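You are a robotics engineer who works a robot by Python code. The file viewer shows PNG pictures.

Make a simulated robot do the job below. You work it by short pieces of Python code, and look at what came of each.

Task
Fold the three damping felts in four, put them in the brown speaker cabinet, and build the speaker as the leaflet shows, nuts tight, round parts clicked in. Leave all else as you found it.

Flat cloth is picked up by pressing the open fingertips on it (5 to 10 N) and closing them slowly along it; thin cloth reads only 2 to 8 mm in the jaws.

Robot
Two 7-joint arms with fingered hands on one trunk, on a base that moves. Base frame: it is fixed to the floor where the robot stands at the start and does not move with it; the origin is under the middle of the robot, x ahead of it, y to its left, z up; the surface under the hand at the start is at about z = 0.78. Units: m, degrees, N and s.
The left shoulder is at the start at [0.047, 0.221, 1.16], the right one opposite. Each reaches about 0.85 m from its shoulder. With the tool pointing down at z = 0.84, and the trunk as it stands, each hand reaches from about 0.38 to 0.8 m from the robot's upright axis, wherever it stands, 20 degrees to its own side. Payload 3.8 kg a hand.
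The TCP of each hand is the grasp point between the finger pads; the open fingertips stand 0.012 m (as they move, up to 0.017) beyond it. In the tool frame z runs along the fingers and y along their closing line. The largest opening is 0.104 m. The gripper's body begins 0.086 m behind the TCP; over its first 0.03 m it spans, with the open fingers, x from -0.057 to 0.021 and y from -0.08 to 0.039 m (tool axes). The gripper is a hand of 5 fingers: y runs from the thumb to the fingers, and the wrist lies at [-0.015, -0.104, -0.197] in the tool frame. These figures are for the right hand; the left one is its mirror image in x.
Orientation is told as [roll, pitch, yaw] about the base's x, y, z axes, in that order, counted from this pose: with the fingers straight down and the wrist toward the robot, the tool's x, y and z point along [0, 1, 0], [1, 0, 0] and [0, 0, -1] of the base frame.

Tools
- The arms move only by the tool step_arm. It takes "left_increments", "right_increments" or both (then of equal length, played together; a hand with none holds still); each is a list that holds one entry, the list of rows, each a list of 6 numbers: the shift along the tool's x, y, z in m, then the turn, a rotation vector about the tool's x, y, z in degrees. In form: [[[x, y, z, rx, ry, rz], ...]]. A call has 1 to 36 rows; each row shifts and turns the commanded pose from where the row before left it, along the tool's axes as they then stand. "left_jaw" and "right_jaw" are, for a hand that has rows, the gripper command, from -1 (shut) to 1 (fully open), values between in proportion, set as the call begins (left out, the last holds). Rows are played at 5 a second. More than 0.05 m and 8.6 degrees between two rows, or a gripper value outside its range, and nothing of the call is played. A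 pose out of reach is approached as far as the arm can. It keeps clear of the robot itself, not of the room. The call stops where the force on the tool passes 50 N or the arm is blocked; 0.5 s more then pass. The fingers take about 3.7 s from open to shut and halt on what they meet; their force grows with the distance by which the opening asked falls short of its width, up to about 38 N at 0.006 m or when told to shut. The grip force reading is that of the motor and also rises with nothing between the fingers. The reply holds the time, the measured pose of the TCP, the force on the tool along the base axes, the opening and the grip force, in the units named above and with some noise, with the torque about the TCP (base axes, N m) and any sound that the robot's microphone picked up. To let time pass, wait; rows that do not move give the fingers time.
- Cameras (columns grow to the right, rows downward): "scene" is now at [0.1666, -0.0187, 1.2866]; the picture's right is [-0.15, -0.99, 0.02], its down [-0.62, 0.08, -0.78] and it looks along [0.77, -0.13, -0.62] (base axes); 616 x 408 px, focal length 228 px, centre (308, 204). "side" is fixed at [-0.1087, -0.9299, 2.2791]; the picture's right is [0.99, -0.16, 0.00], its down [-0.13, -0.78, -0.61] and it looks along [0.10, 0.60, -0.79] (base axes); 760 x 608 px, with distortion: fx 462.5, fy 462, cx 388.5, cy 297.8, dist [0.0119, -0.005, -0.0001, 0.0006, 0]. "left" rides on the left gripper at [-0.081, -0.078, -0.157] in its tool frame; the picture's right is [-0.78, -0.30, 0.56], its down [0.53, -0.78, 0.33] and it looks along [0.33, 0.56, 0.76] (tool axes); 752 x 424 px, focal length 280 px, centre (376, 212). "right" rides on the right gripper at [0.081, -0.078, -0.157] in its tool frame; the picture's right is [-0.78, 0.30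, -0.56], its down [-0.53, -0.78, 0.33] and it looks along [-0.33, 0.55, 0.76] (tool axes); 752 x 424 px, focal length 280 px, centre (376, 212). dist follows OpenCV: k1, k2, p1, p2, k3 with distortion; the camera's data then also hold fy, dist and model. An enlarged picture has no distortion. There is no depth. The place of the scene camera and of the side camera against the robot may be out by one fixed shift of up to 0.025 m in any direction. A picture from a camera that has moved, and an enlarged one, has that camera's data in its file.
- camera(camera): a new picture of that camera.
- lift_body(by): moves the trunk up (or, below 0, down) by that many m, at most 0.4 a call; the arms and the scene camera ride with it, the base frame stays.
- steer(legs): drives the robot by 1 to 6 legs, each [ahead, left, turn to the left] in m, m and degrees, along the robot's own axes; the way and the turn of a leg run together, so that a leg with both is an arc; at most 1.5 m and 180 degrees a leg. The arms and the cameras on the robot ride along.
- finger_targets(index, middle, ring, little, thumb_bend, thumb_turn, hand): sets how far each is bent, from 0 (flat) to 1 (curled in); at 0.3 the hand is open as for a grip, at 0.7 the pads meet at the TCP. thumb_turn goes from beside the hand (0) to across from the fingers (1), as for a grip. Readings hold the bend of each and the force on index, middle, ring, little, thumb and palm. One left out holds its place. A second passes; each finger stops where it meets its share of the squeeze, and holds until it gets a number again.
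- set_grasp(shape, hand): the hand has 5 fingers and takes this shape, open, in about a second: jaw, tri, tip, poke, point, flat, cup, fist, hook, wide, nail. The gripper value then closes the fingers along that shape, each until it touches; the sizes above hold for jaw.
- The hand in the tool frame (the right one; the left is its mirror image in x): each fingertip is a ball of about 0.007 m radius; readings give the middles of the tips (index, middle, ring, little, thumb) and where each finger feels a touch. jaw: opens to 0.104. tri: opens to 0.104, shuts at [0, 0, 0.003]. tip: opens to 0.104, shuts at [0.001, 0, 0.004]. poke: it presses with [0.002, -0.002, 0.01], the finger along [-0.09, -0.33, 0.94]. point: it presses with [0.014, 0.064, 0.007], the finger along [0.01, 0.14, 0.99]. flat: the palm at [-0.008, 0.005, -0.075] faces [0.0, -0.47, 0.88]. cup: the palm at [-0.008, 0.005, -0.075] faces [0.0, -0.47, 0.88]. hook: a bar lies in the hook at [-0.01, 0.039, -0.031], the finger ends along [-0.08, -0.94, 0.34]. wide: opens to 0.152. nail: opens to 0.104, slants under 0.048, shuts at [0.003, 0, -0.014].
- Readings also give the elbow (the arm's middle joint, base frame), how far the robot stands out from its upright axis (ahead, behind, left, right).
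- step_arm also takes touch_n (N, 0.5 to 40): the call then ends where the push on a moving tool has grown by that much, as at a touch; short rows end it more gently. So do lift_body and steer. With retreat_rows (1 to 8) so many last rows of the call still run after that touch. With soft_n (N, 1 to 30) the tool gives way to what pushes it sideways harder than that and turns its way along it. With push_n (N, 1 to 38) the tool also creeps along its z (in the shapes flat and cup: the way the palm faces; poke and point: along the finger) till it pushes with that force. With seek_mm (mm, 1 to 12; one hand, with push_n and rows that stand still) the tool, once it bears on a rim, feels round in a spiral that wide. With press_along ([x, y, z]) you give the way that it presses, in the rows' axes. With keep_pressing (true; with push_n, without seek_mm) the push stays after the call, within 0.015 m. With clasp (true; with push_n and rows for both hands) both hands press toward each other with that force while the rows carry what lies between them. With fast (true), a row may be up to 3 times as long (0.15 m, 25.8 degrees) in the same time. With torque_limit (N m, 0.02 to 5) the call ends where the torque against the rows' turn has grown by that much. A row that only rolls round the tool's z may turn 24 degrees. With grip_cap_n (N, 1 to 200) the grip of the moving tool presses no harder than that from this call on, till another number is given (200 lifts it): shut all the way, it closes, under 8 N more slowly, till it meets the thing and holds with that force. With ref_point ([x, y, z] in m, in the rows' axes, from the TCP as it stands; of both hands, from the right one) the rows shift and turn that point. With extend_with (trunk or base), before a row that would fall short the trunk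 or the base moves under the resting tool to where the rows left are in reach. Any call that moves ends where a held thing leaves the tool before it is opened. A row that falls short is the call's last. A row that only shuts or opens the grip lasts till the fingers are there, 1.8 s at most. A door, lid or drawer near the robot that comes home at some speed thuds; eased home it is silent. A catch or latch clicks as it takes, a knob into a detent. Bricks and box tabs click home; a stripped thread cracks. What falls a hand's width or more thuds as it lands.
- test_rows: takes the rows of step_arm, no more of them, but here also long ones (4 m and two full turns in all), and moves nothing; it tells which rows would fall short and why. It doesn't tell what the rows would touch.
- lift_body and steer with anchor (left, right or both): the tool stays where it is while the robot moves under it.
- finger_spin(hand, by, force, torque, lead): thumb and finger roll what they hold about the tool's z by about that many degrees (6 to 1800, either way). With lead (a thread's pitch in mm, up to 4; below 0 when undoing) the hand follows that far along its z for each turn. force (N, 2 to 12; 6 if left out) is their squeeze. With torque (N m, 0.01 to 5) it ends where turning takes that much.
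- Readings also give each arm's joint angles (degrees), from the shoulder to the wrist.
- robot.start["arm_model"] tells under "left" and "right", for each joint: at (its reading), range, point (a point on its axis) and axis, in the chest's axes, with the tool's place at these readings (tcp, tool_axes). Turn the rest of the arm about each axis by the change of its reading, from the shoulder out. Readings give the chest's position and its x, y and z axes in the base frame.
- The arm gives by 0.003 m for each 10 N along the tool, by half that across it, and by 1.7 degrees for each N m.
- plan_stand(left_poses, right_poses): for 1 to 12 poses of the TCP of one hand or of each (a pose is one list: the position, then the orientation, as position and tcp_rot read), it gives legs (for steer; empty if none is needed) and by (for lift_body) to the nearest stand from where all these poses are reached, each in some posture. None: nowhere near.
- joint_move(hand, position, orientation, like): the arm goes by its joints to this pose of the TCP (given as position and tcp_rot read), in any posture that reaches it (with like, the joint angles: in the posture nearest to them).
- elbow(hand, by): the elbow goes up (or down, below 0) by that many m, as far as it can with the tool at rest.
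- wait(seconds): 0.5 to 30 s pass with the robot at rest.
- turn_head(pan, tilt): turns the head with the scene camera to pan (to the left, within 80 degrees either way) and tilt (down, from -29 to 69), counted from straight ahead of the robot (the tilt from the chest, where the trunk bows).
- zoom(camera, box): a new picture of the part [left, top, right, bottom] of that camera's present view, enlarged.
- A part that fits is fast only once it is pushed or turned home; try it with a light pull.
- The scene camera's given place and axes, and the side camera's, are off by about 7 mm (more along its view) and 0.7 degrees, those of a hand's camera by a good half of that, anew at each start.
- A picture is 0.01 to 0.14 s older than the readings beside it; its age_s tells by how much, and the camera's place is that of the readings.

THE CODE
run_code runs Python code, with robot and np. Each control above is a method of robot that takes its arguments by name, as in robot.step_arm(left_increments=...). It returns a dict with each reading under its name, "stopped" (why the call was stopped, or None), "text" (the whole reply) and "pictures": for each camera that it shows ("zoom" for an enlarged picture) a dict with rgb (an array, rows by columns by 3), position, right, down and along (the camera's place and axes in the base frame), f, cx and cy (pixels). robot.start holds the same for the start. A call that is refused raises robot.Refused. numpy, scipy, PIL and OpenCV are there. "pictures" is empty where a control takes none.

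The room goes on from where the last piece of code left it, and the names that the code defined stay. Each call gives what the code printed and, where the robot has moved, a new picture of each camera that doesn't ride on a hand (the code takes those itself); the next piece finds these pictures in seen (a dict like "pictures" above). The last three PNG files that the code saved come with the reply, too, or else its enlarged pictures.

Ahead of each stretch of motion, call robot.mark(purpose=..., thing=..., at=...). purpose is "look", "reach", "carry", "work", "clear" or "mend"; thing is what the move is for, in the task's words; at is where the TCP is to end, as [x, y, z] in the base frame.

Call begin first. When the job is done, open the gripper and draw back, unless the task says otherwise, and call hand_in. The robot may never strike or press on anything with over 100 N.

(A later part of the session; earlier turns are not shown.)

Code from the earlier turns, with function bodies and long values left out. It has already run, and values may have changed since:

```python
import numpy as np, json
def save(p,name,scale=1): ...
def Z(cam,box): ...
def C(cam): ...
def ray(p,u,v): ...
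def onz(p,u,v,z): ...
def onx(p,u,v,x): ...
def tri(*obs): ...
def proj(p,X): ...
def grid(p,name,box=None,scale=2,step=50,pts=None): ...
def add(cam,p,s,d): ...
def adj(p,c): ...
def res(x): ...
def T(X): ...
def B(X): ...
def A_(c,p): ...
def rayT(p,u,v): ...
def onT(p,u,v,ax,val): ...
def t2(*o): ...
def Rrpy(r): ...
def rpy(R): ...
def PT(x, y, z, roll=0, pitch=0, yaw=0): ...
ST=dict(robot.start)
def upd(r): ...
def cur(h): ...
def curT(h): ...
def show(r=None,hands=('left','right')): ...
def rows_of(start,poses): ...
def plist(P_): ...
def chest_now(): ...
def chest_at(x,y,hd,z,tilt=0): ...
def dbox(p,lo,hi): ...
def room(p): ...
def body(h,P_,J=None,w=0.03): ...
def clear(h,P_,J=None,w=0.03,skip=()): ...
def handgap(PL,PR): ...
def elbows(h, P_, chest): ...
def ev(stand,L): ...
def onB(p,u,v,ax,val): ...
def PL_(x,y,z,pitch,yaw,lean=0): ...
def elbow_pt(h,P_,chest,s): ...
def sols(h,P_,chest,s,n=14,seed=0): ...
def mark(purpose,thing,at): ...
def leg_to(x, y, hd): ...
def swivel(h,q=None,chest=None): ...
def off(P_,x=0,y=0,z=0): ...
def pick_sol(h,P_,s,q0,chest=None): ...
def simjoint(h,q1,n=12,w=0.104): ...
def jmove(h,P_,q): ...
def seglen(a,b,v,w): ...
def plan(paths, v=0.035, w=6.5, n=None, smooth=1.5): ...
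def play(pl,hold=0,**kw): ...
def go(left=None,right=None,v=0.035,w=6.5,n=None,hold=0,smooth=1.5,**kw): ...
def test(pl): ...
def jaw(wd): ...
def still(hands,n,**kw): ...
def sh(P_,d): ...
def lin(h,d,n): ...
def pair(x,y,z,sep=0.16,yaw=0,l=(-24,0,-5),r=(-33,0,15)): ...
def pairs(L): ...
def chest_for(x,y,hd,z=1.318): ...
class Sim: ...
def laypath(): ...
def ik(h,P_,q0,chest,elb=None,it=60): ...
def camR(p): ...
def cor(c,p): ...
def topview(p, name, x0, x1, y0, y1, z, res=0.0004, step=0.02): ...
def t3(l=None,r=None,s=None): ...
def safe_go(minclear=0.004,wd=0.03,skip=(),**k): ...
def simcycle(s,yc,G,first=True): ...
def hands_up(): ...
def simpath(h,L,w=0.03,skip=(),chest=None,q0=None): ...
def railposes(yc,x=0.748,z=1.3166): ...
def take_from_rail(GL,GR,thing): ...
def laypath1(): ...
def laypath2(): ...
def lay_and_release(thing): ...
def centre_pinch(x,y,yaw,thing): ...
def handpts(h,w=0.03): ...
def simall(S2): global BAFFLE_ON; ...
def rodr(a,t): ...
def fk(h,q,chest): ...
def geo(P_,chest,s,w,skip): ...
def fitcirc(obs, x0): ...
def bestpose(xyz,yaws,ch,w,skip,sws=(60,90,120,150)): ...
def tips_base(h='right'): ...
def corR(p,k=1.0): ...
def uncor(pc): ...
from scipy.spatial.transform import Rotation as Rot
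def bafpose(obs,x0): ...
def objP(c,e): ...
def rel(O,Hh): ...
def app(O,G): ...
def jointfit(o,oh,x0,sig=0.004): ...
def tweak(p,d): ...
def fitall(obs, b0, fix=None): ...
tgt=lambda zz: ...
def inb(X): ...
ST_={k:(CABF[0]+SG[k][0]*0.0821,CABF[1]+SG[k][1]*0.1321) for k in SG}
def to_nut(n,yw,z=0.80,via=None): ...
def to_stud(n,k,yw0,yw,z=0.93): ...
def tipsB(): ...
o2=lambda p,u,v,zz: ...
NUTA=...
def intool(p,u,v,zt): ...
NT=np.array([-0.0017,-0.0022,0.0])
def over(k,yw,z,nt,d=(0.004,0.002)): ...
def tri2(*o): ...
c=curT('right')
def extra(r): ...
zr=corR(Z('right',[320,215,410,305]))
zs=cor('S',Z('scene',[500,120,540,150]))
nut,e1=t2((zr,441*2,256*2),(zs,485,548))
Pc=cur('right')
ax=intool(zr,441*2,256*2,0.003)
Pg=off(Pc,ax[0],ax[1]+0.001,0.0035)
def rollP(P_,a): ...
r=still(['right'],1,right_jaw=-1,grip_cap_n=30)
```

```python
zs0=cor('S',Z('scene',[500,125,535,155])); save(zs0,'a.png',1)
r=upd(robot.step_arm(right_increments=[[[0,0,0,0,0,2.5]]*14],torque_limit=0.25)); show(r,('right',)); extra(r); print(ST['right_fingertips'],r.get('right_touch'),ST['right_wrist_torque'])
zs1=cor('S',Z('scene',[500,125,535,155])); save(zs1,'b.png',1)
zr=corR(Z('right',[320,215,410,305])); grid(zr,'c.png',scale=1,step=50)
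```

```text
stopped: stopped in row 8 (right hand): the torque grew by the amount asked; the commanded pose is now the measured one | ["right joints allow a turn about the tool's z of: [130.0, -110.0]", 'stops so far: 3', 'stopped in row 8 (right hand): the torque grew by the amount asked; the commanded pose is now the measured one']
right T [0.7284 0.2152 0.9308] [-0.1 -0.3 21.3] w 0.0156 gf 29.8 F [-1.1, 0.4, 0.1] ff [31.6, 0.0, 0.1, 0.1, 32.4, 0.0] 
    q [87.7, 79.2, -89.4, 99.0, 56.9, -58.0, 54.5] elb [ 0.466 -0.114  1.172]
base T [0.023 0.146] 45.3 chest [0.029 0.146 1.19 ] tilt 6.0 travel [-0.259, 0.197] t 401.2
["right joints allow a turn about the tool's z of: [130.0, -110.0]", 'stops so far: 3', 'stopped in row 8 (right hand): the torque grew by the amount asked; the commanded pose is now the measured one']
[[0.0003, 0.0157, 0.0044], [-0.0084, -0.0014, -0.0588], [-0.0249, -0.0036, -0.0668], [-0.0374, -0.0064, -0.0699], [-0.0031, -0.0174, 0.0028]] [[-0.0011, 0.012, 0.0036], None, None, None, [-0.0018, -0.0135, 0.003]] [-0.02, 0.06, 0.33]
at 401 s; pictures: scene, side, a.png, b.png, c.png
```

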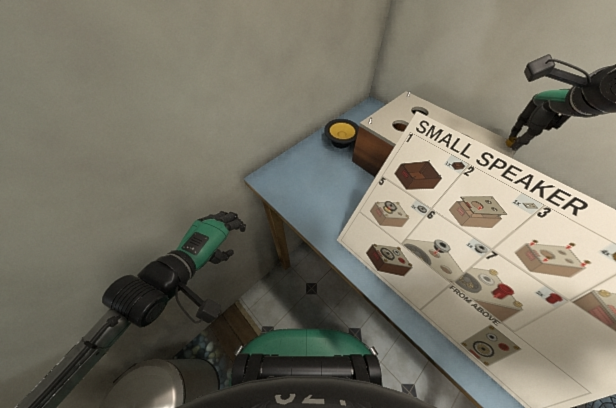

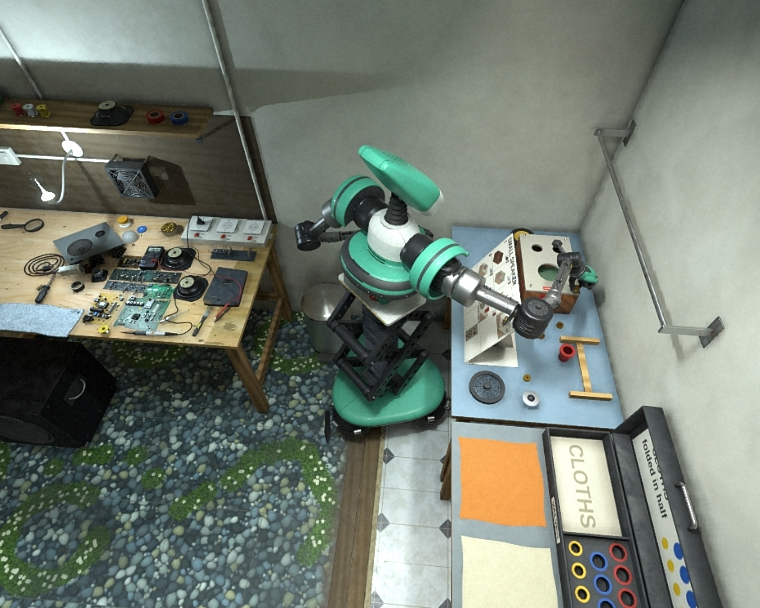

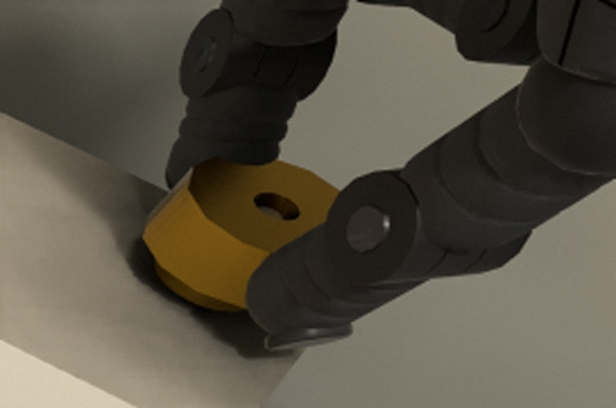

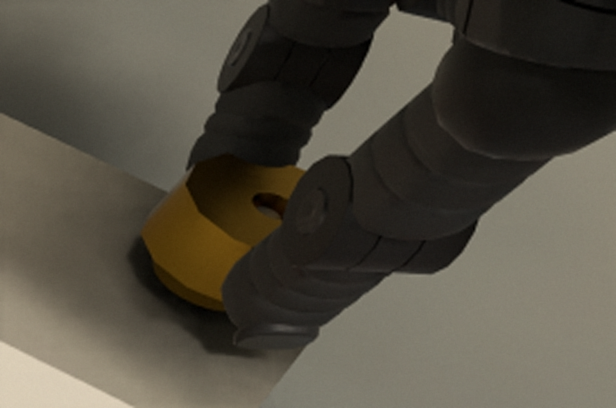

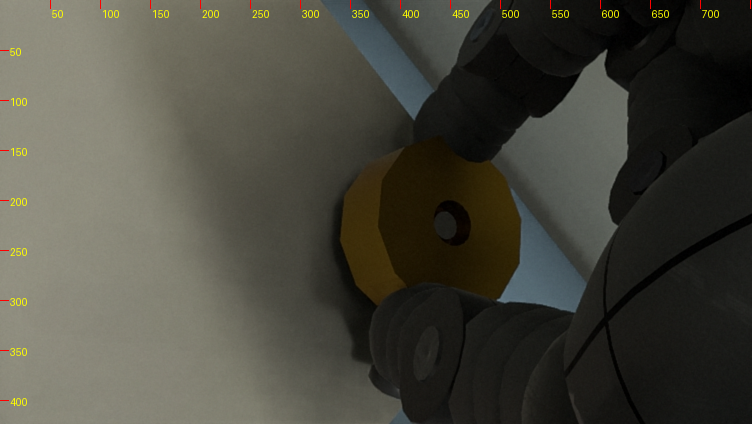

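```python
Pc=cur('right'); c=curT('right')
def way_to_nut(n,yw,z):
    x,y=NUTA[n]; c=curT('right')
    return x,y,c
x,y=NUTA['A']
WA=[sh(Pc,[0,0,0.022]),PT(0.712,0.16,0.965,0,0,28),PT(x+0.003,y-0.015,0.925,0,0,35),PT(x,y-0.004,0.87,0,0,38),PT(x,y,0.832,0,0,38)]
with Sim() as s:
    s.go('toA',{'right':WA},w=0.04,skip=('table','cab'))
    print('  cab',clear('right',WA[2],None,0.04,('table','leaf')),clear('right',WA[3],None,0.04,('table','leaf')),clear('right',PT(x,y,0.7975,0,0,38),None,0.04,('table','leaf')))
    s.go('down',{'right':[PT(x,y,0.7975,0,0,38)]},w=0.04,skip=('table',))
    s.go('to fl',{'right':[PT(x,y-0.002,0.87,0,0,38),PT(x+0.005,y,0.955,0,0,40),PT(0.70,0.25,0.99,0,0,45),over('fl',55,0.975,NT),over('fl',55,0.932,NT)]},w=0.03,skip=('table','cab'))
    for yw in (40,25,10,-5): s.go(str(yw),{'right':[over('fl',yw,0.932,NT)]},w=0.03,skip=('table','cab'))
for k,y0 in (('nr',125),('nl',85)):
    with Sim() as s:
        s.go(k,{'right':[sh(Pc,[0,0,0.06]),PT(0.66,0.25,0.99,0,0,70),over(k,y0,0.98,NT),over(k,y0,0.932,NT)]},w=0.03,skip=('table','cab'))
        for yw in range(y0-15,y0-76,-15): s.go(str(yw),{'right':[over(k,yw,0.932,NT)]},w=0.03,skip=('table','cab'))
```

```text
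toA r (0.036, 'leaf', 24) row 8 / 9 err 0.0 [  80   93 -100  103   62  -31   35] (105.7, 0.434, -0.123)
  cab (0.048, 'cab', 0) (0.026, 'cab', 0) (0.022, 'cab', 0)
   down r (0.022, 'cab', 0) row 0 / 3 err 0.0002 [  78   89 -103   99   57  -26   40] (109.4, 0.448, -0.163)
   to fl r (0.028, 'leaf', 23) row 0 / 18 err 0.0001 [ 87  32 -80  47  77 -51   7] (82.1, 0.592, 0.116)
   40 r (0.031, 'leaf', 20) row 0 / 4 err 0.0 [ 88  32 -84  51  65 -54  31] (84.7, 0.585, 0.118)
   25 r (0.034, 'leaf', 20) row 0 / 4 err 0.0002 [ 89  29 -85  51  56 -61  50] (85.6, 0.586, 0.132)
   10 r (0.035, 'leaf', 20) row 0 / 4 err 0.0002 [ 89  24 -85  45  51 -68  64] (85.1, 0.595, 0.156)
   -5 r (0.035, 'leaf', 20) row 0 / 4 err 0.0 [ 89  15 -85  33  48 -74  74] (84.2, 0.611, 0.193)
   nr r (0.046, 'leaf', 2) row 19 / 21 err 0.0 [ 84  85 -85 102 122 -68 -71] (93.1, 0.436, -0.121)
   110 r (0.03, 'leaf', 19) row 3 / 4 err 0.0002 [ 83  89 -86 109 117 -58 -56] (94.0, 0.411, -0.144)
   95 r (0.02, 'leaf', 19) row 3 / 4 err 0.0 [ 83  93 -86 115 108 -50 -37] (94.7, 0.384, -0.163)
   80 r (0.019, 'leaf', 19) row 1 / 4 err 0.0 [ 82  96 -86 121  94 -44 -13] (95.2, 0.358, -0.177)
   65 r (0.02, 'leaf', 19) row 0 / 4 err 0.0 [ 81  97 -86 126  76 -44  14] (95.3, 0.334, -0.187)
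   50 r (0.017, 'leaf', 16) row 3 / 4 err 0.0 [ 81  97 -86 131  61 -50  40] (94.8, 0.315, -0.187)
   nl r (0.029, 'leaf', 20) row 19 / 20 err 0.0002 [ 84  45 -82  84  82 -52  -1] (84.1, 0.501, 0.051)
   70 r (0.028, 'leaf', 20) row 0 / 4 err 0.0 [ 85  45 -83  89  68 -54  23] (84.3, 0.484, 0.05)
   55 r (0.026, 'leaf', 20) row 3 / 4 err 0.0 [ 84  44 -83  92  56 -61  45] (83.8, 0.475, 0.057)
   40 r (0.021, 'leaf', 20) row 3 / 4 err 0.0002 [ 84  41 -82  92  48 -71  62] (82.6, 0.473, 0.072)
   25 r (0.016, 'leaf', 20) row 3 / 4 err 0.0001 [ 83  36 -81  90  43 -81  76] (81.2, 0.48, 0.093)
   10 r (0.01, 'leaf', 20) row 3 / 4 err 0.0001 [ 82  31 -80  86  41 -91  88] (79.4, 0.495, 0.118)
at 401 s; pictures: none, as the robot has not moved
```

```python
mark('clear','nut',WA[0][0])
r=still(['right'],1,right_jaw=jaw(0.04),grip_cap_n=12); show(r,('right',))
mark('reach','nut',B([x,y,0.7975]))
r=safe_go(right=WA,v=0.025,wd=0.04,skip=('table','cab'),minclear=0.015); show(r,('right',)); print(swivel('right'))
def nutshot(box=[260,180,460,340]):
    global zr
    zr=corR(Z('right',box)); grid(zr,'a.png',scale=2,step=50)
nutshot()
zd=cor('D',Z('side',[440,210,640,430])); save(zd,'b.png',1)
```

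```text
stopped: None | ["right joints allow a turn about the tool's z of: [130.0, -110.0]", 'stops so far: 3']
right T [0.7286 0.2155 0.931 ] [-0.2 -0.3 20.8] w 0.0403 gf 0.0 F [0.2, 0.2, 0.0] ff [0.0, 0.0, 0.1, 0.0, 0.1, 0.0] 
    q [87.7, 79.1, -89.4, 99.0, 56.7, -58.4, 55.1] elb [ 0.466 -0.114  1.172]
base T [0.023 0.146] 45.4 chest [0.029 0.146 1.19 ] tilt 6.0 travel [-0.259, 0.197] t 402.7
stopped: None | ["right joints allow a turn about the tool's z of: [170.0, 0.0]", 'stops so far: 3']
right T [0.6953 0.133  0.8315] [ 0.1 -0.1 37.8] w 0.0403 gf 0.0 F [0.2, 0.1, 0.1] ff [0.0, 0.1, 0.0, 0.1, 0.0, 0.0] 
    q [76.2, 91.8, -96.1, 101.9, 62.3, -31.0, 34.6] elb [ 0.428 -0.169  1.174]
base T [0.023 0.146] 45.4 chest [0.029 0.146 1.19 ] tilt 6.0 travel [-0.259, 0.197] t 405.3
(106.0, 0.437)
at 405 s; pictures: scene, side, a.png, b.png
```

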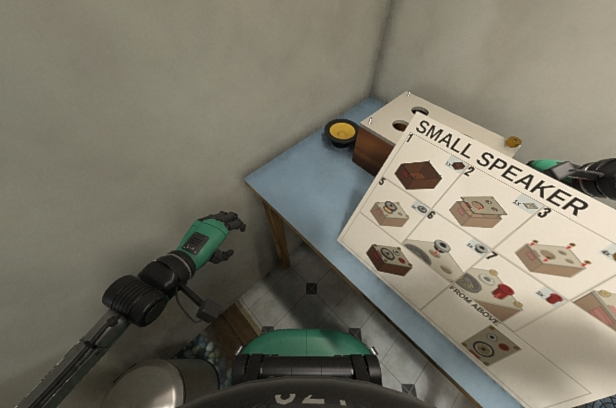

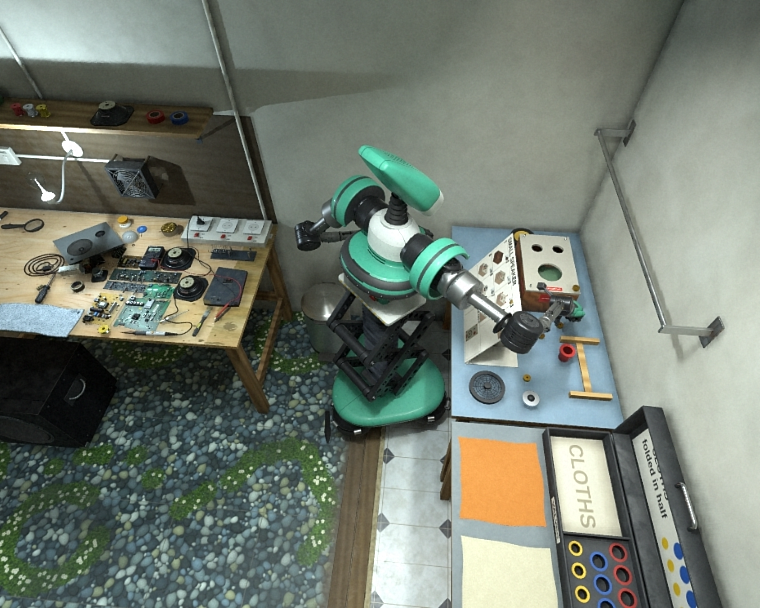

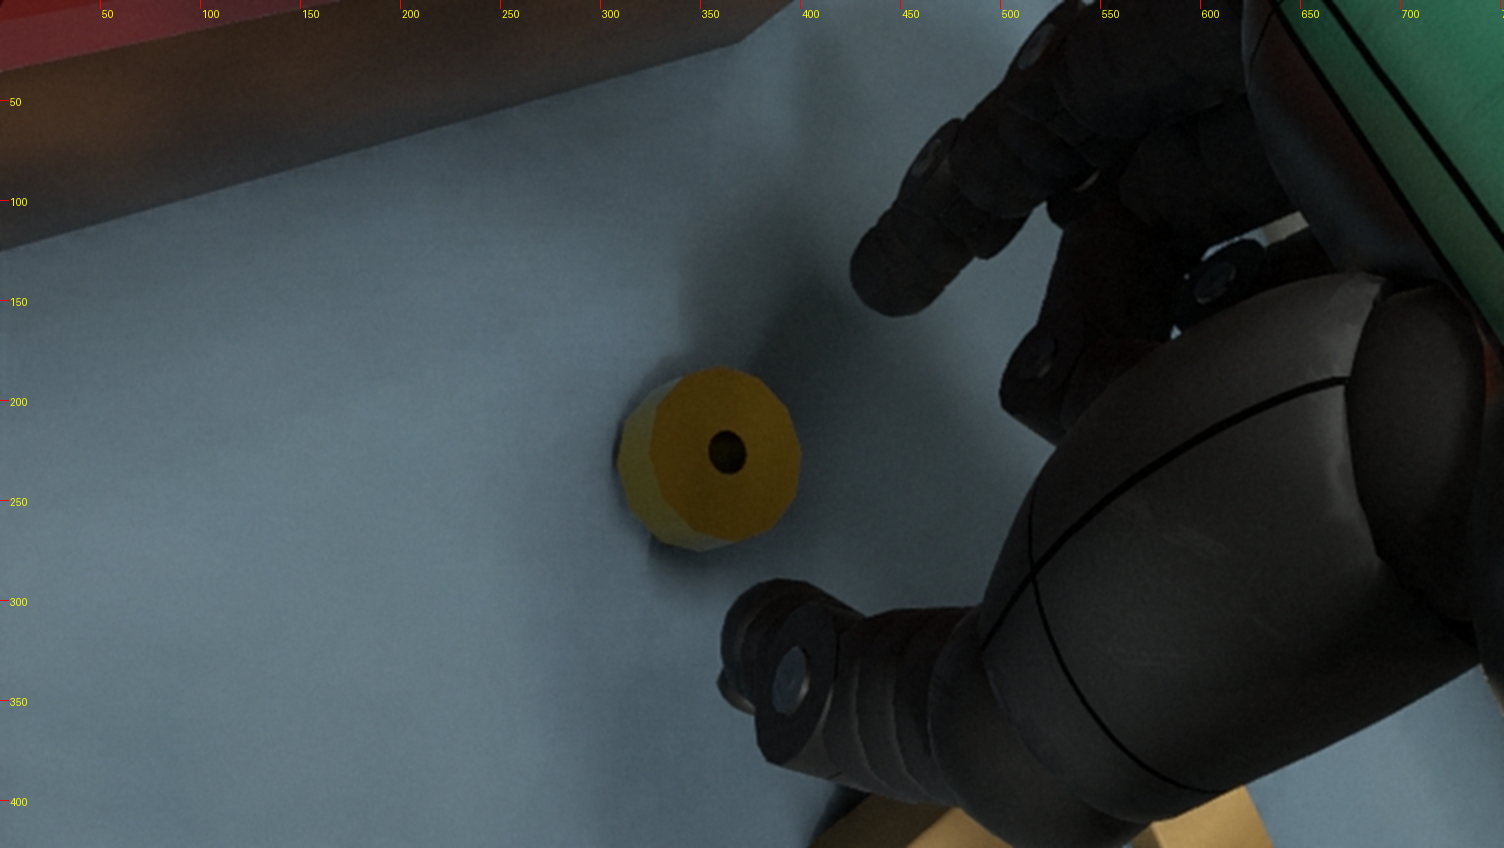

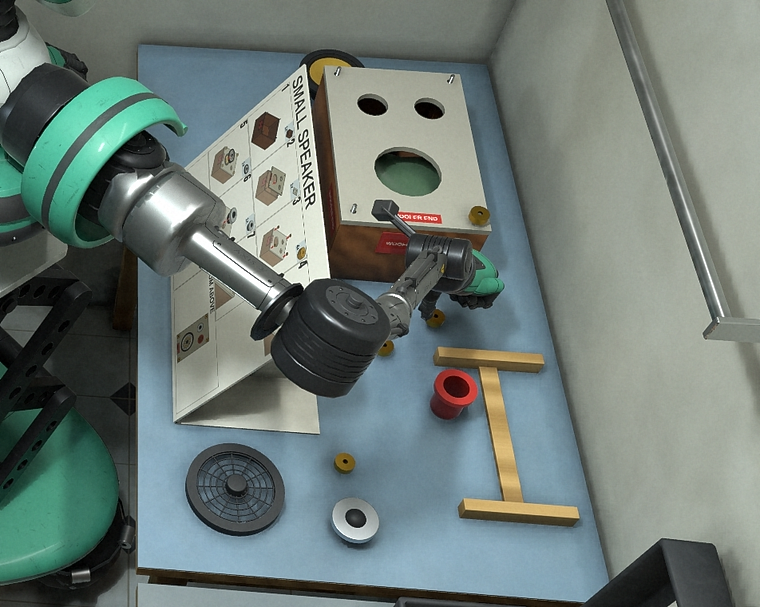

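```python
for zz in (0.794,0.797,0.80): print(zz,o2(zr,727,452,zz).round(4),np.linalg.norm(o2(zr,721,366,zz)-o2(zr,733,541,zz)))
def pinch_nut(u,v,yw,zt=0.798,zg=0.7965):
    X=o2(zr,u,v,zt); Pn=off(PT(X[0],X[1],zg,0,0,yw),0,0.001,0)
    r=go(right=[sh(Pn,[0,0,0.015]),Pn],v=0.006,touch_n=2); show(r,('right',))
    if r['stopped']:
        r=go(right=[sh(cur('right'),[0,0,0.0015])],n=1); show(r,('right',))
    r=still(['right'],1,right_jaw=-1,grip_cap_n=10); show(r,('right',)); print(ST['right_fingertips'],r.get('right_touch'))
    z_=corR(Z('right',[300,200,440,330])); grid(z_,'a.png',scale=1,step=50,pts=[cur('right')[0]]); return z_
zr2=pinch_nut(727,452,38)
```

```text
0.794 [0.6991 0.1353 0.794 ] 0.026211034219506324
0.797 [0.6973 0.1355 0.797 ] 0.025803003875147543
0.8 [0.6954 0.1357 0.8   ] 0.025394973530788664
stopped: None | ["right joints allow a turn about the tool's z of: [180.0, 0.0]", 'stops so far: 3']
right T [0.6973 0.1356 0.7972] [ 0.1 -0.1 38.3] w 0.0403 gf 0.1 F [0.2, 0.1, 0.2] ff [0.0, 0.0, 0.0, 0.0, 0.0, 0.1] 
    q [73.0, 88.0, -97.8, 97.6, 58.7, -26.3, 38.0] elb [ 0.439 -0.156  1.164]
base T [0.023 0.146] 45.4 chest [0.029 0.146 1.19 ] tilt 6.0 travel [-0.259, 0.197] t 407.7
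stopped: None | ["right joints allow a turn about the tool's z of: [180.0, 0.0]", 'stops so far: 3']
right T [0.6973 0.1361 0.7963] [ 0.1 -0.1 38.3] w 0.0182 gf 9.4 F [0.2, 0.1, 0.1] ff [8.9, 0.1, 0.1, 0.1, 8.9, 0.0] 
    q [72.9, 87.9, -97.9, 97.5, 58.5, -26.2, 38.2] elb [ 0.439 -0.154  1.164]
base T [0.023 0.146] 45.4 chest [0.029 0.146 1.19 ] tilt 6.0 travel [-0.259, 0.197] t 409.4
[[-0.0003, 0.0146, 0.0045], [-0.0091, -0.0025, -0.0519], [-0.0241, -0.0072, -0.0608], [-0.0361, -0.0076, -0.0667], [-0.0002, -0.0188, 0.002]] [[0.0016, 0.0102, 0.0038], None, None, None, [-0.0011, -0.014, 0.0027]]
at 409 s; pictures: scene, side, a.png
```

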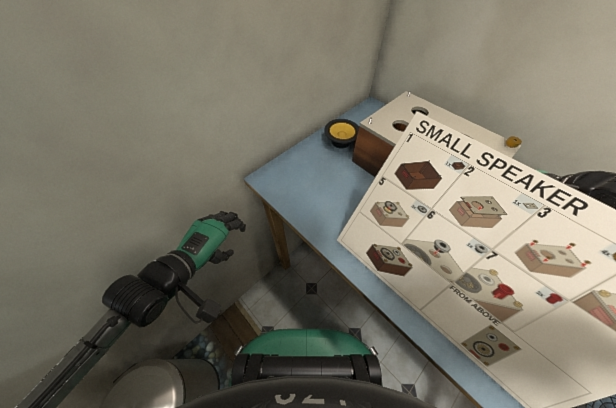

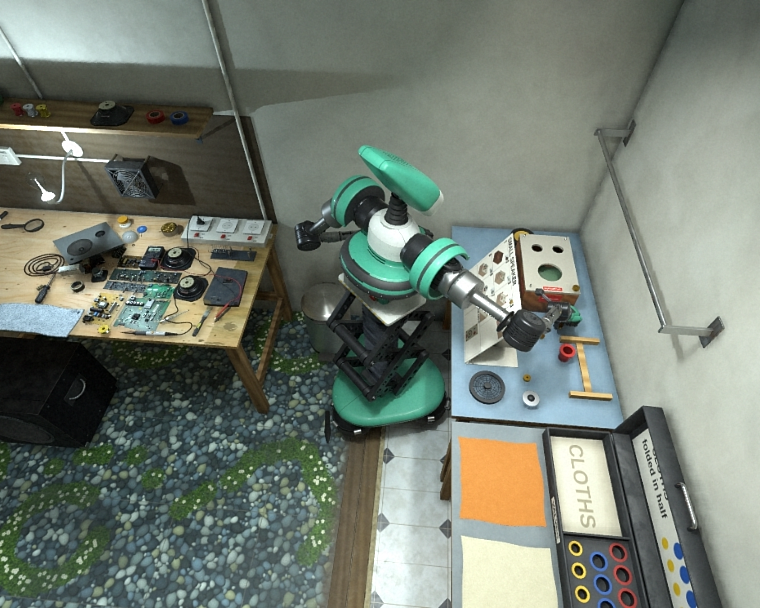

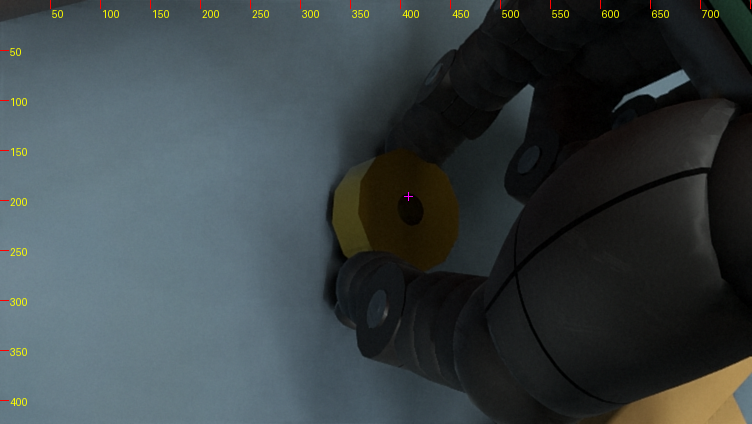

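```python
NT=intool(zr2,411*2,210*2,-0.002); print(NT)
c=curT('right'); x,y=c[:2]
mark('carry','nut',over('fl',50,0.935,NT)[0])
Wn=[PT(x,y-0.003,0.86,0,0,38),PT(x+0.003,y-0.003,0.945,0,0,40),PT(0.70,0.20,0.985,0,0,43),PT(0.722,0.42,0.98,0,0,50),over('fl',50,0.972,NT,(0.004,0.004)),over('fl',50,0.958,NT,(0.004,0.004))]
r=safe_go(right=Wn,v=0.03,wd=0.03,skip=('table',),minclear=0.012)
show(r,('right',)); print(swivel('right'))
def studshot(k):
    global zr,zs,zd
    zr=corR(Z('right',[310,215,410,305])); grid(zr,'a.png',scale=2,step=50)
    X=B([*ST_[k],0.938]); u,v=proj(cor('S',C('scene')),X); zs=cor('S',Z('scene',[int(u-20),int(v-15),int(u+20),int(v+15)])); grid(zs,'b.png',scale=2,step=50)
    u,v=proj(cor('D',C('side')),X); zd=cor('D',Z('side',[int(u-14),int(v-11),int(u+14),int(v+11)])); grid(zd,'c.png',scale=1,step=50)
studshot('fl')
```

```text
[-0.0004 -0.0035 -0.002 ]
stopped: None | ["right joints allow a turn about the tool's z of: [60.0, -20.0]", 'stops so far: 3']
right T [0.7301 0.4826 0.957 ] [ 0.   0.  49.9] w 0.0186 gf 10.3 F [0.1, 0.1, -0.3] ff [9.4, 0.0, 0.1, 0.1, 9.4, 0.1] 
    q [90.8, 30.7, -84.0, 46.4, 75.8, -53.2, 13.7] elb [0.482 0.126 1.162]
base T [0.023 0.146] 45.4 chest [0.029 0.146 1.189] tilt 6.1 travel [-0.259, 0.197] t 413.8
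(84.7, 0.593)
at 414 s; pictures: scene, side, a.png, b.png, c.png
```

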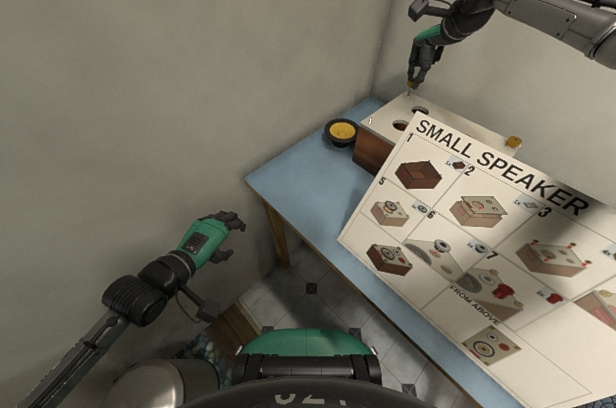

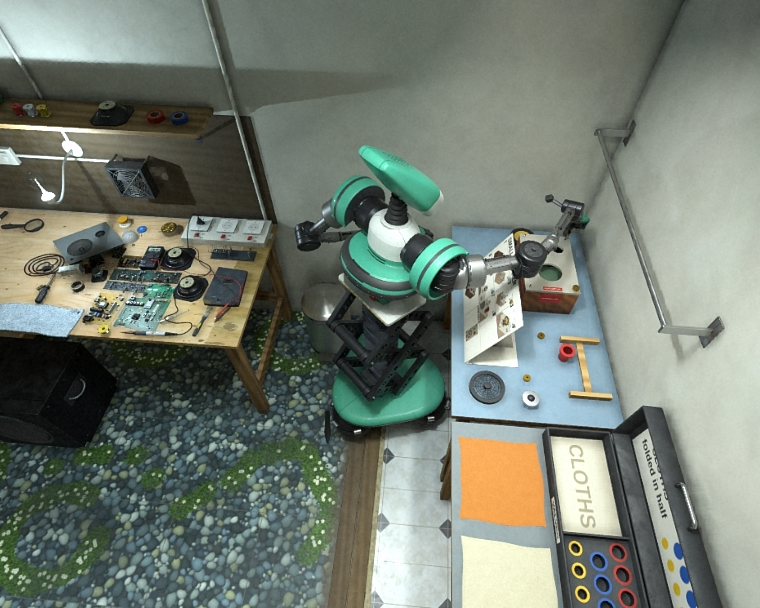

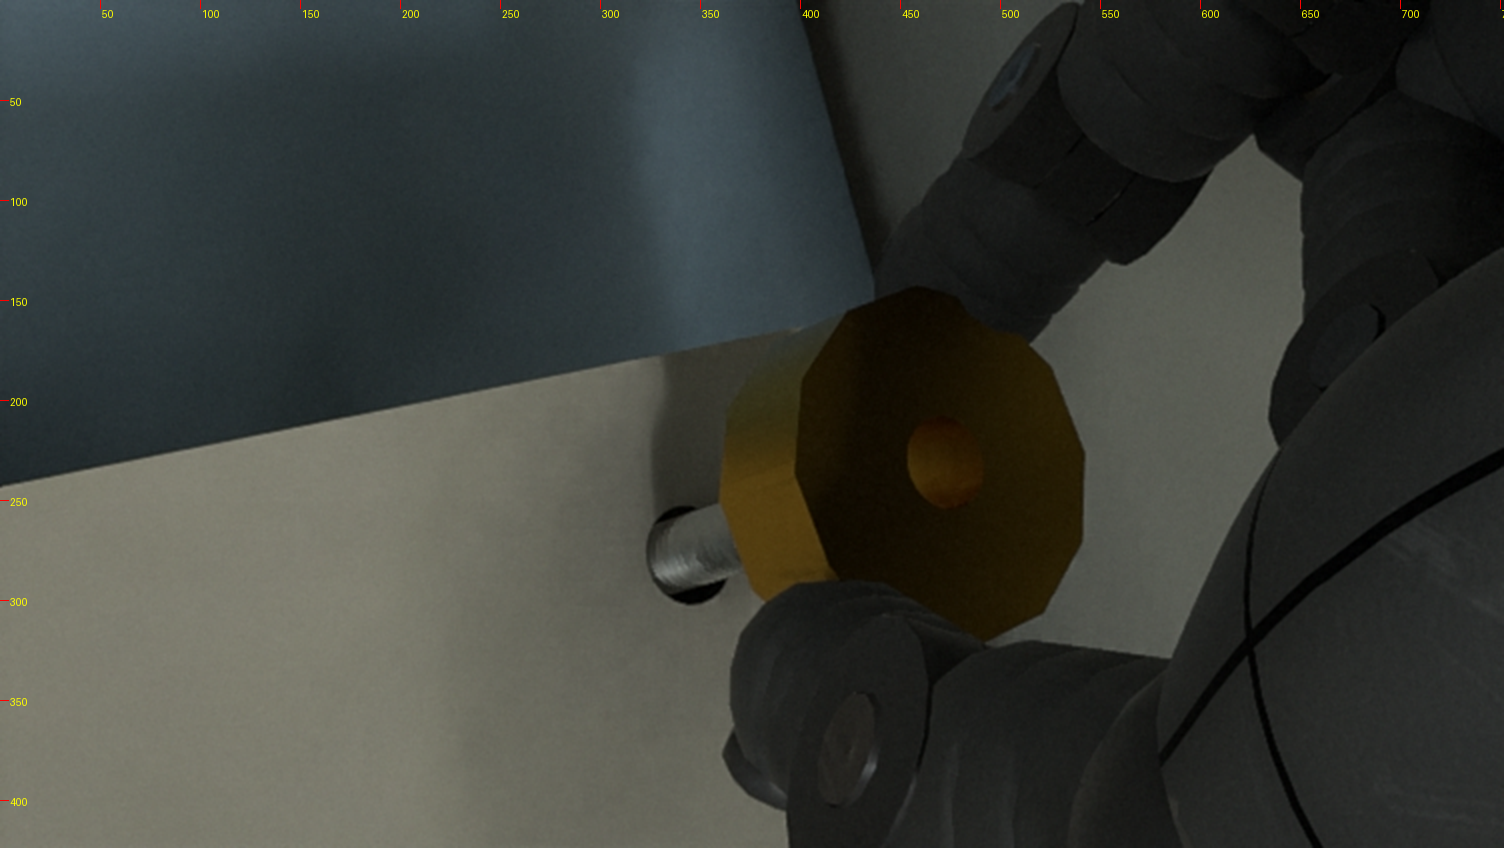

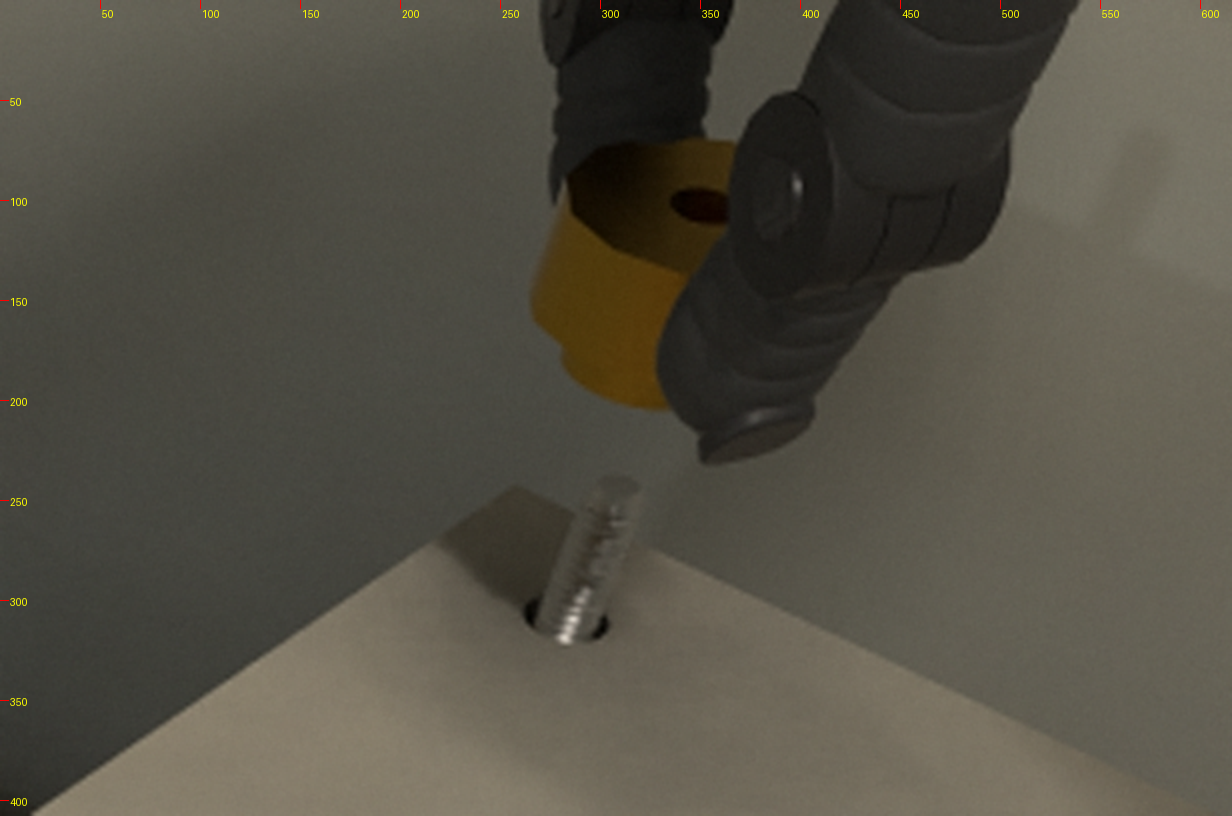

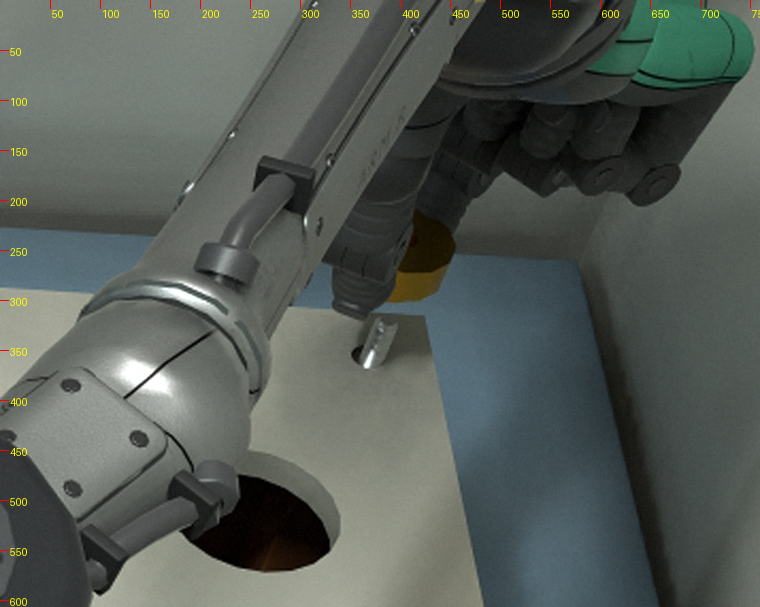

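```python
nut,e1=t2((zr,945,463),(zs,706,205)); bas,e3=t2((zr,684,553),(zs,568,624)); print(nut,bas,nut-bas,e1,e3)
n2,e1=t2((zr,945,463),(zd,810,480)); b2,e3=t2((zr,684,553),(zd,740,716)); print(n2,b2,n2-b2,e1,e3)
def set_on(d,dz):
    c=curT('right'); tx,ty=c[0]+d[0],c[1]+d[1]
    r=go(right=[PT(tx,ty,c[2]-0.005,0,0,c[5]),PT(tx,ty,c[2]-dz-0.003,0,0,c[5])],v=0.0022,touch_n=1.8); show(r,('right',)); print('went down',c[2]-curT('right')[2],'expected',dz)
    return r
d=bas-nut
assert np.hypot(*d[:2])<0.004
r=set_on(d,(nut-bas)[2]-0.018)
studshot('fl')
```

```text
[0.7313 0.479  0.9554] [0.734  0.4784 0.9126] [-0.0027  0.0006  0.0428] [0.0015 0.0015] [0.0021 0.0021]
[0.7268 0.4797 0.9572] [0.7301 0.4799 0.9145] [-0.0034 -0.0002  0.0427] [0.0017 0.0017] [0.0013 0.0013]
stopped: stopped in row 10 (right hand): the force on the tool changed by as much as was asked; the commanded pose now lies on the row's line, as far along as the tool got | ["right joints allow a turn about the tool's z of: [50.0, -20.0]", 'stops so far: 3', "stopped in row 10 (right hand): the force on the tool changed by as much as was asked; the commanded pose now lies on the row's line, as far along as the tool got"]
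right T [0.733  0.4828 0.943 ] [ 0.   0.  49.9] w 0.0186 gf 10.2 F [0.1, 0.5, 0.7] ff [9.6, 0.0, 0.0, 0.0, 9.5, 0.1] 
    q [89.3, 29.8, -83.5, 44.4, 75.8, -51.8, 12.6] elb [0.48  0.13  1.155]
base T [0.023 0.146] 45.4 chest [0.029 0.146 1.189] tilt 6.1 travel [-0.258, 0.198] t 416.3
went down 0.014000000000000012 expected 0.024760519355023342
at 416 s; pictures: scene, side, a.png, b.png, c.png
```

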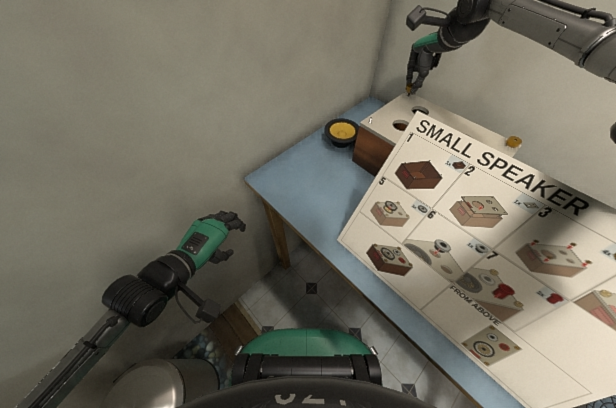

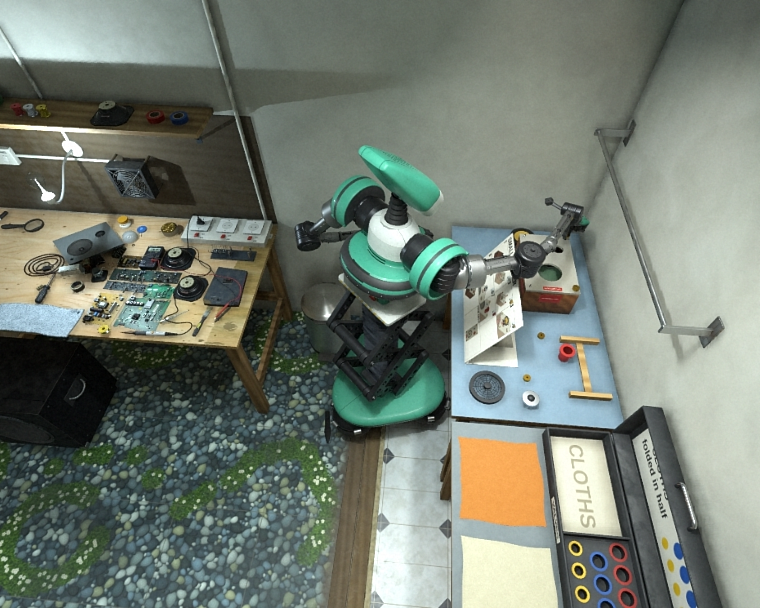

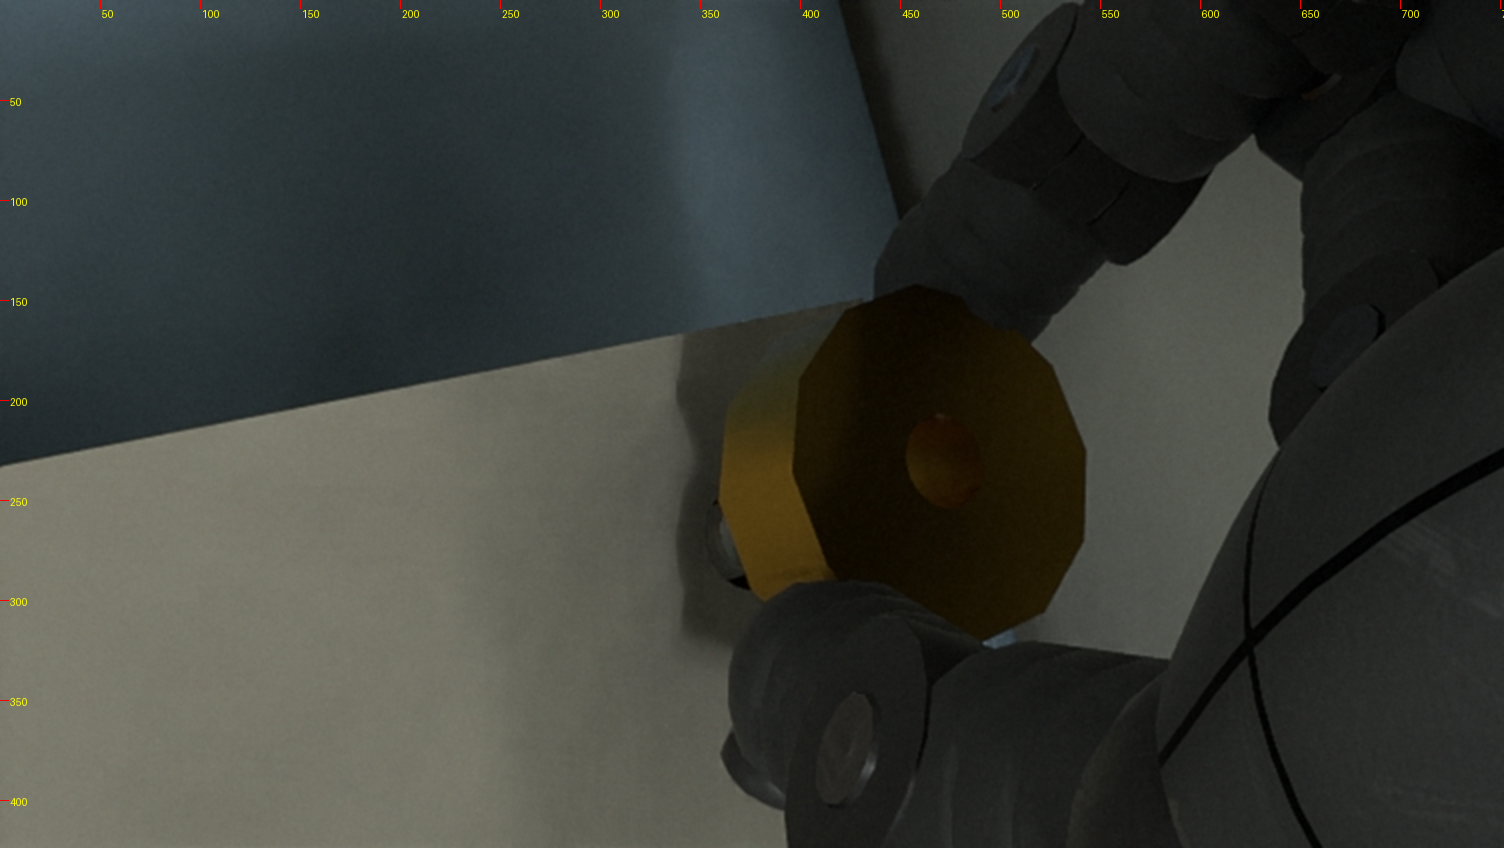

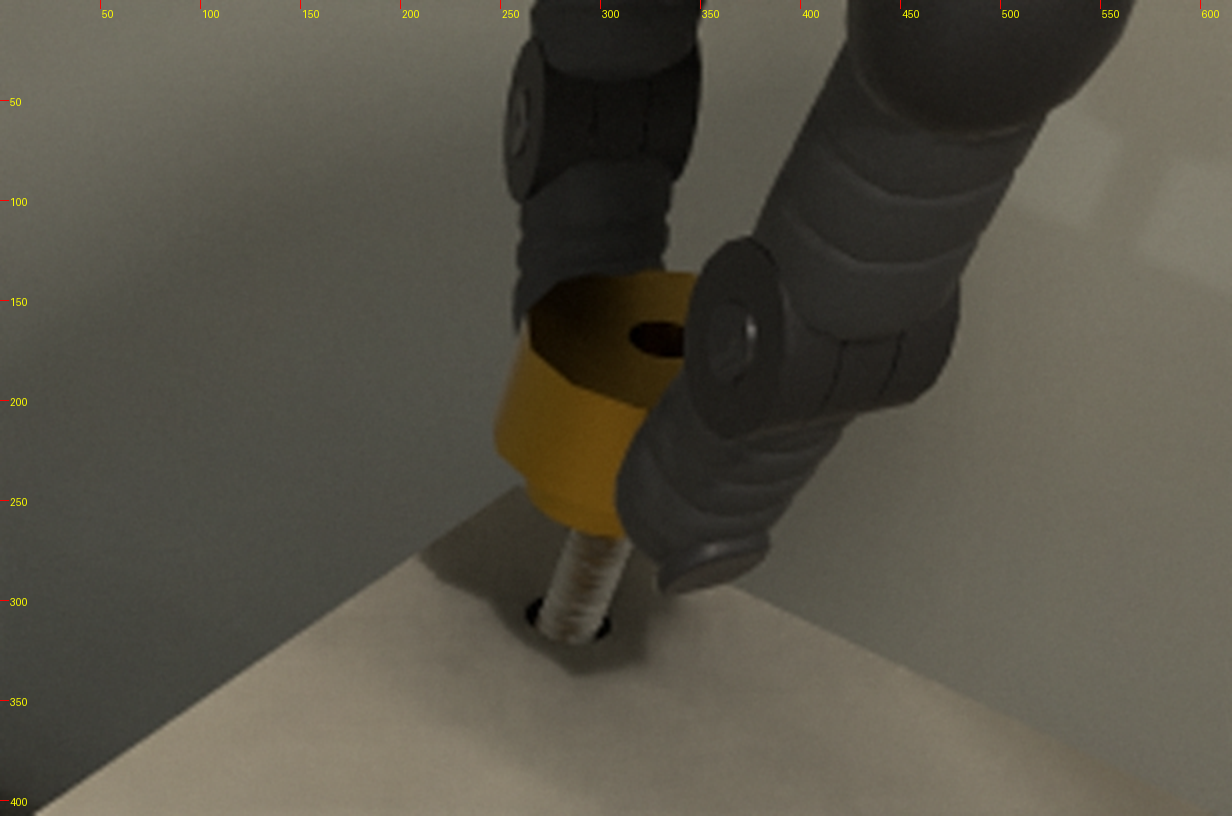

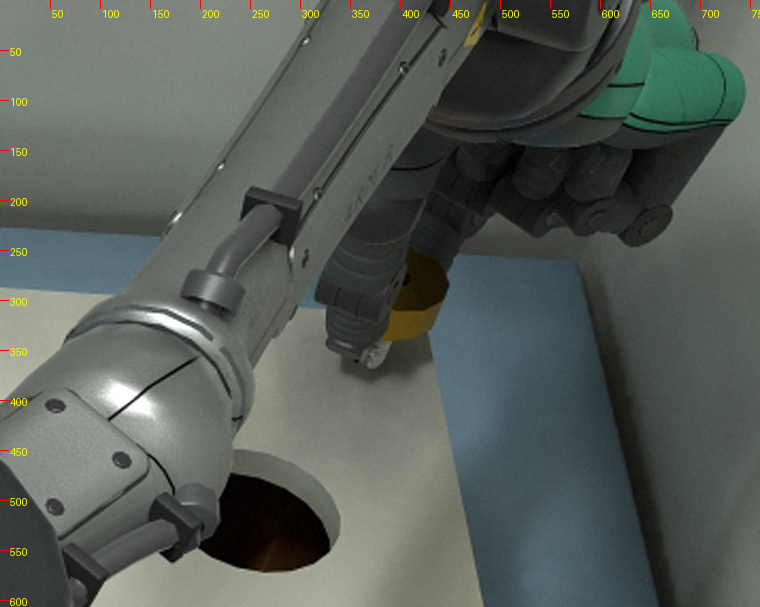

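```python
nut,e1=t2((zr,944,461),(zs,665,339)); bas,e3=t2((zr,741,543),(zs,569,624)); print(nut,bas,nut-bas,e1,e3)
n2,e1=t2((zr,944,461),(zd,398*2,277*2)); b2,e3=t2((zr,741,543),(zd,740,716)); print(n2,b2,n2-b2,e1,e3)
print(ST['right_wrist_force'],ST['right_wrist_torque'])
# axis of the stud drawn up into the scene and hand views
grid(zs,'a.png',scale=2,step=0,pts=[B(bas+[0,0,h])+(0) for h in (0,0.0125,0.0275)]+[B(nut),B(nut-[0,0,0.015])])
```

```text
[0.7344 0.4794 0.9411] [0.7337 0.478  0.9129] [0.0008 0.0014 0.0282] [0.0015 0.0015] [0.0018 0.0018]
[0.729  0.48   0.9441] [0.7297 0.4792 0.9151] [-0.0008  0.0007  0.029 ] [0.0018 0.0018] [0.0012 0.0012]
[0.1, 0.5, 0.7] [-0.06, 0.02, 0.01]
at 416 s; pictures: a.png
```

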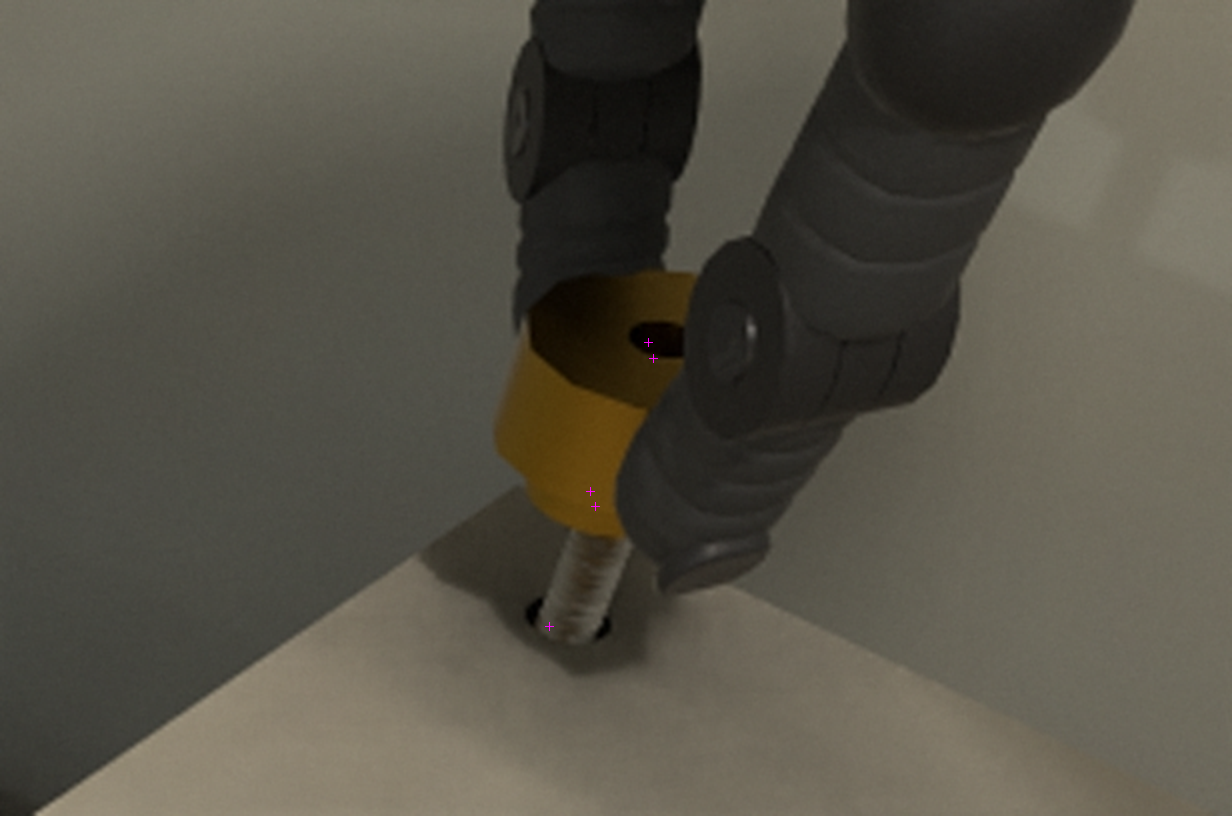

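```python
r=still(['right'],3,push_n=3,seek_mm=2.5); show(r,('right',)); extra(r); print(ST['right_fingertips'],r.get('right_touch'))
studshot('fl')
```

```text
stopped: stopped in row 3 (right hand): it sank and bears again, or is held from two sides; the commanded pose is now the measured one | ["right joints allow a turn about the tool's z of: [50.0, -20.0]", 'the right tool went since the first touch: [0.0016, -0.0007, -0.0098]', 'stops so far: 3', 'stopped in row 3 (right hand): it sank and bears again, or is held from two sides; the commanded pose is now the measured one']
right T [0.7344 0.4826 0.9328] [ 0.   0.  49.9] w 0.0182 gf 10.2 F [-0.2, -0.8, 0.8] ff [8.8, 0.0, 0.1, 0.0, 9.7, 0.0] 
    q [88.2, 29.2, -83.0, 43.1, 75.6, -50.8, 11.8] elb [0.478 0.132 1.15 ]
base T [0.023 0.146] 45.4 chest [0.029 0.146 1.189] tilt 6.0 travel [-0.258, 0.198] t 421.0
["right joints allow a turn about the tool's z of: [50.0, -20.0]", 'the right tool went since the first touch: [0.0016, -0.0007, -0.0098]', 'stops so far: 3', 'stopped in row 3 (right hand): it sank and bears again, or is held from two sides; the commanded pose is now the measured one']
[[-0.0003, 0.0146, 0.0045], [-0.0085, -0.0019, -0.0587], [-0.0244, -0.0039, -0.0664], [-0.0364, -0.0049, -0.0698], [-0.0002, -0.0188, 0.002]] [[0.0016, 0.0102, 0.0036], None, None, None, [0.0002, -0.0143, 0.0024]]
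at 421 s; pictures: scene, side, a.png, b.png, c.png
```

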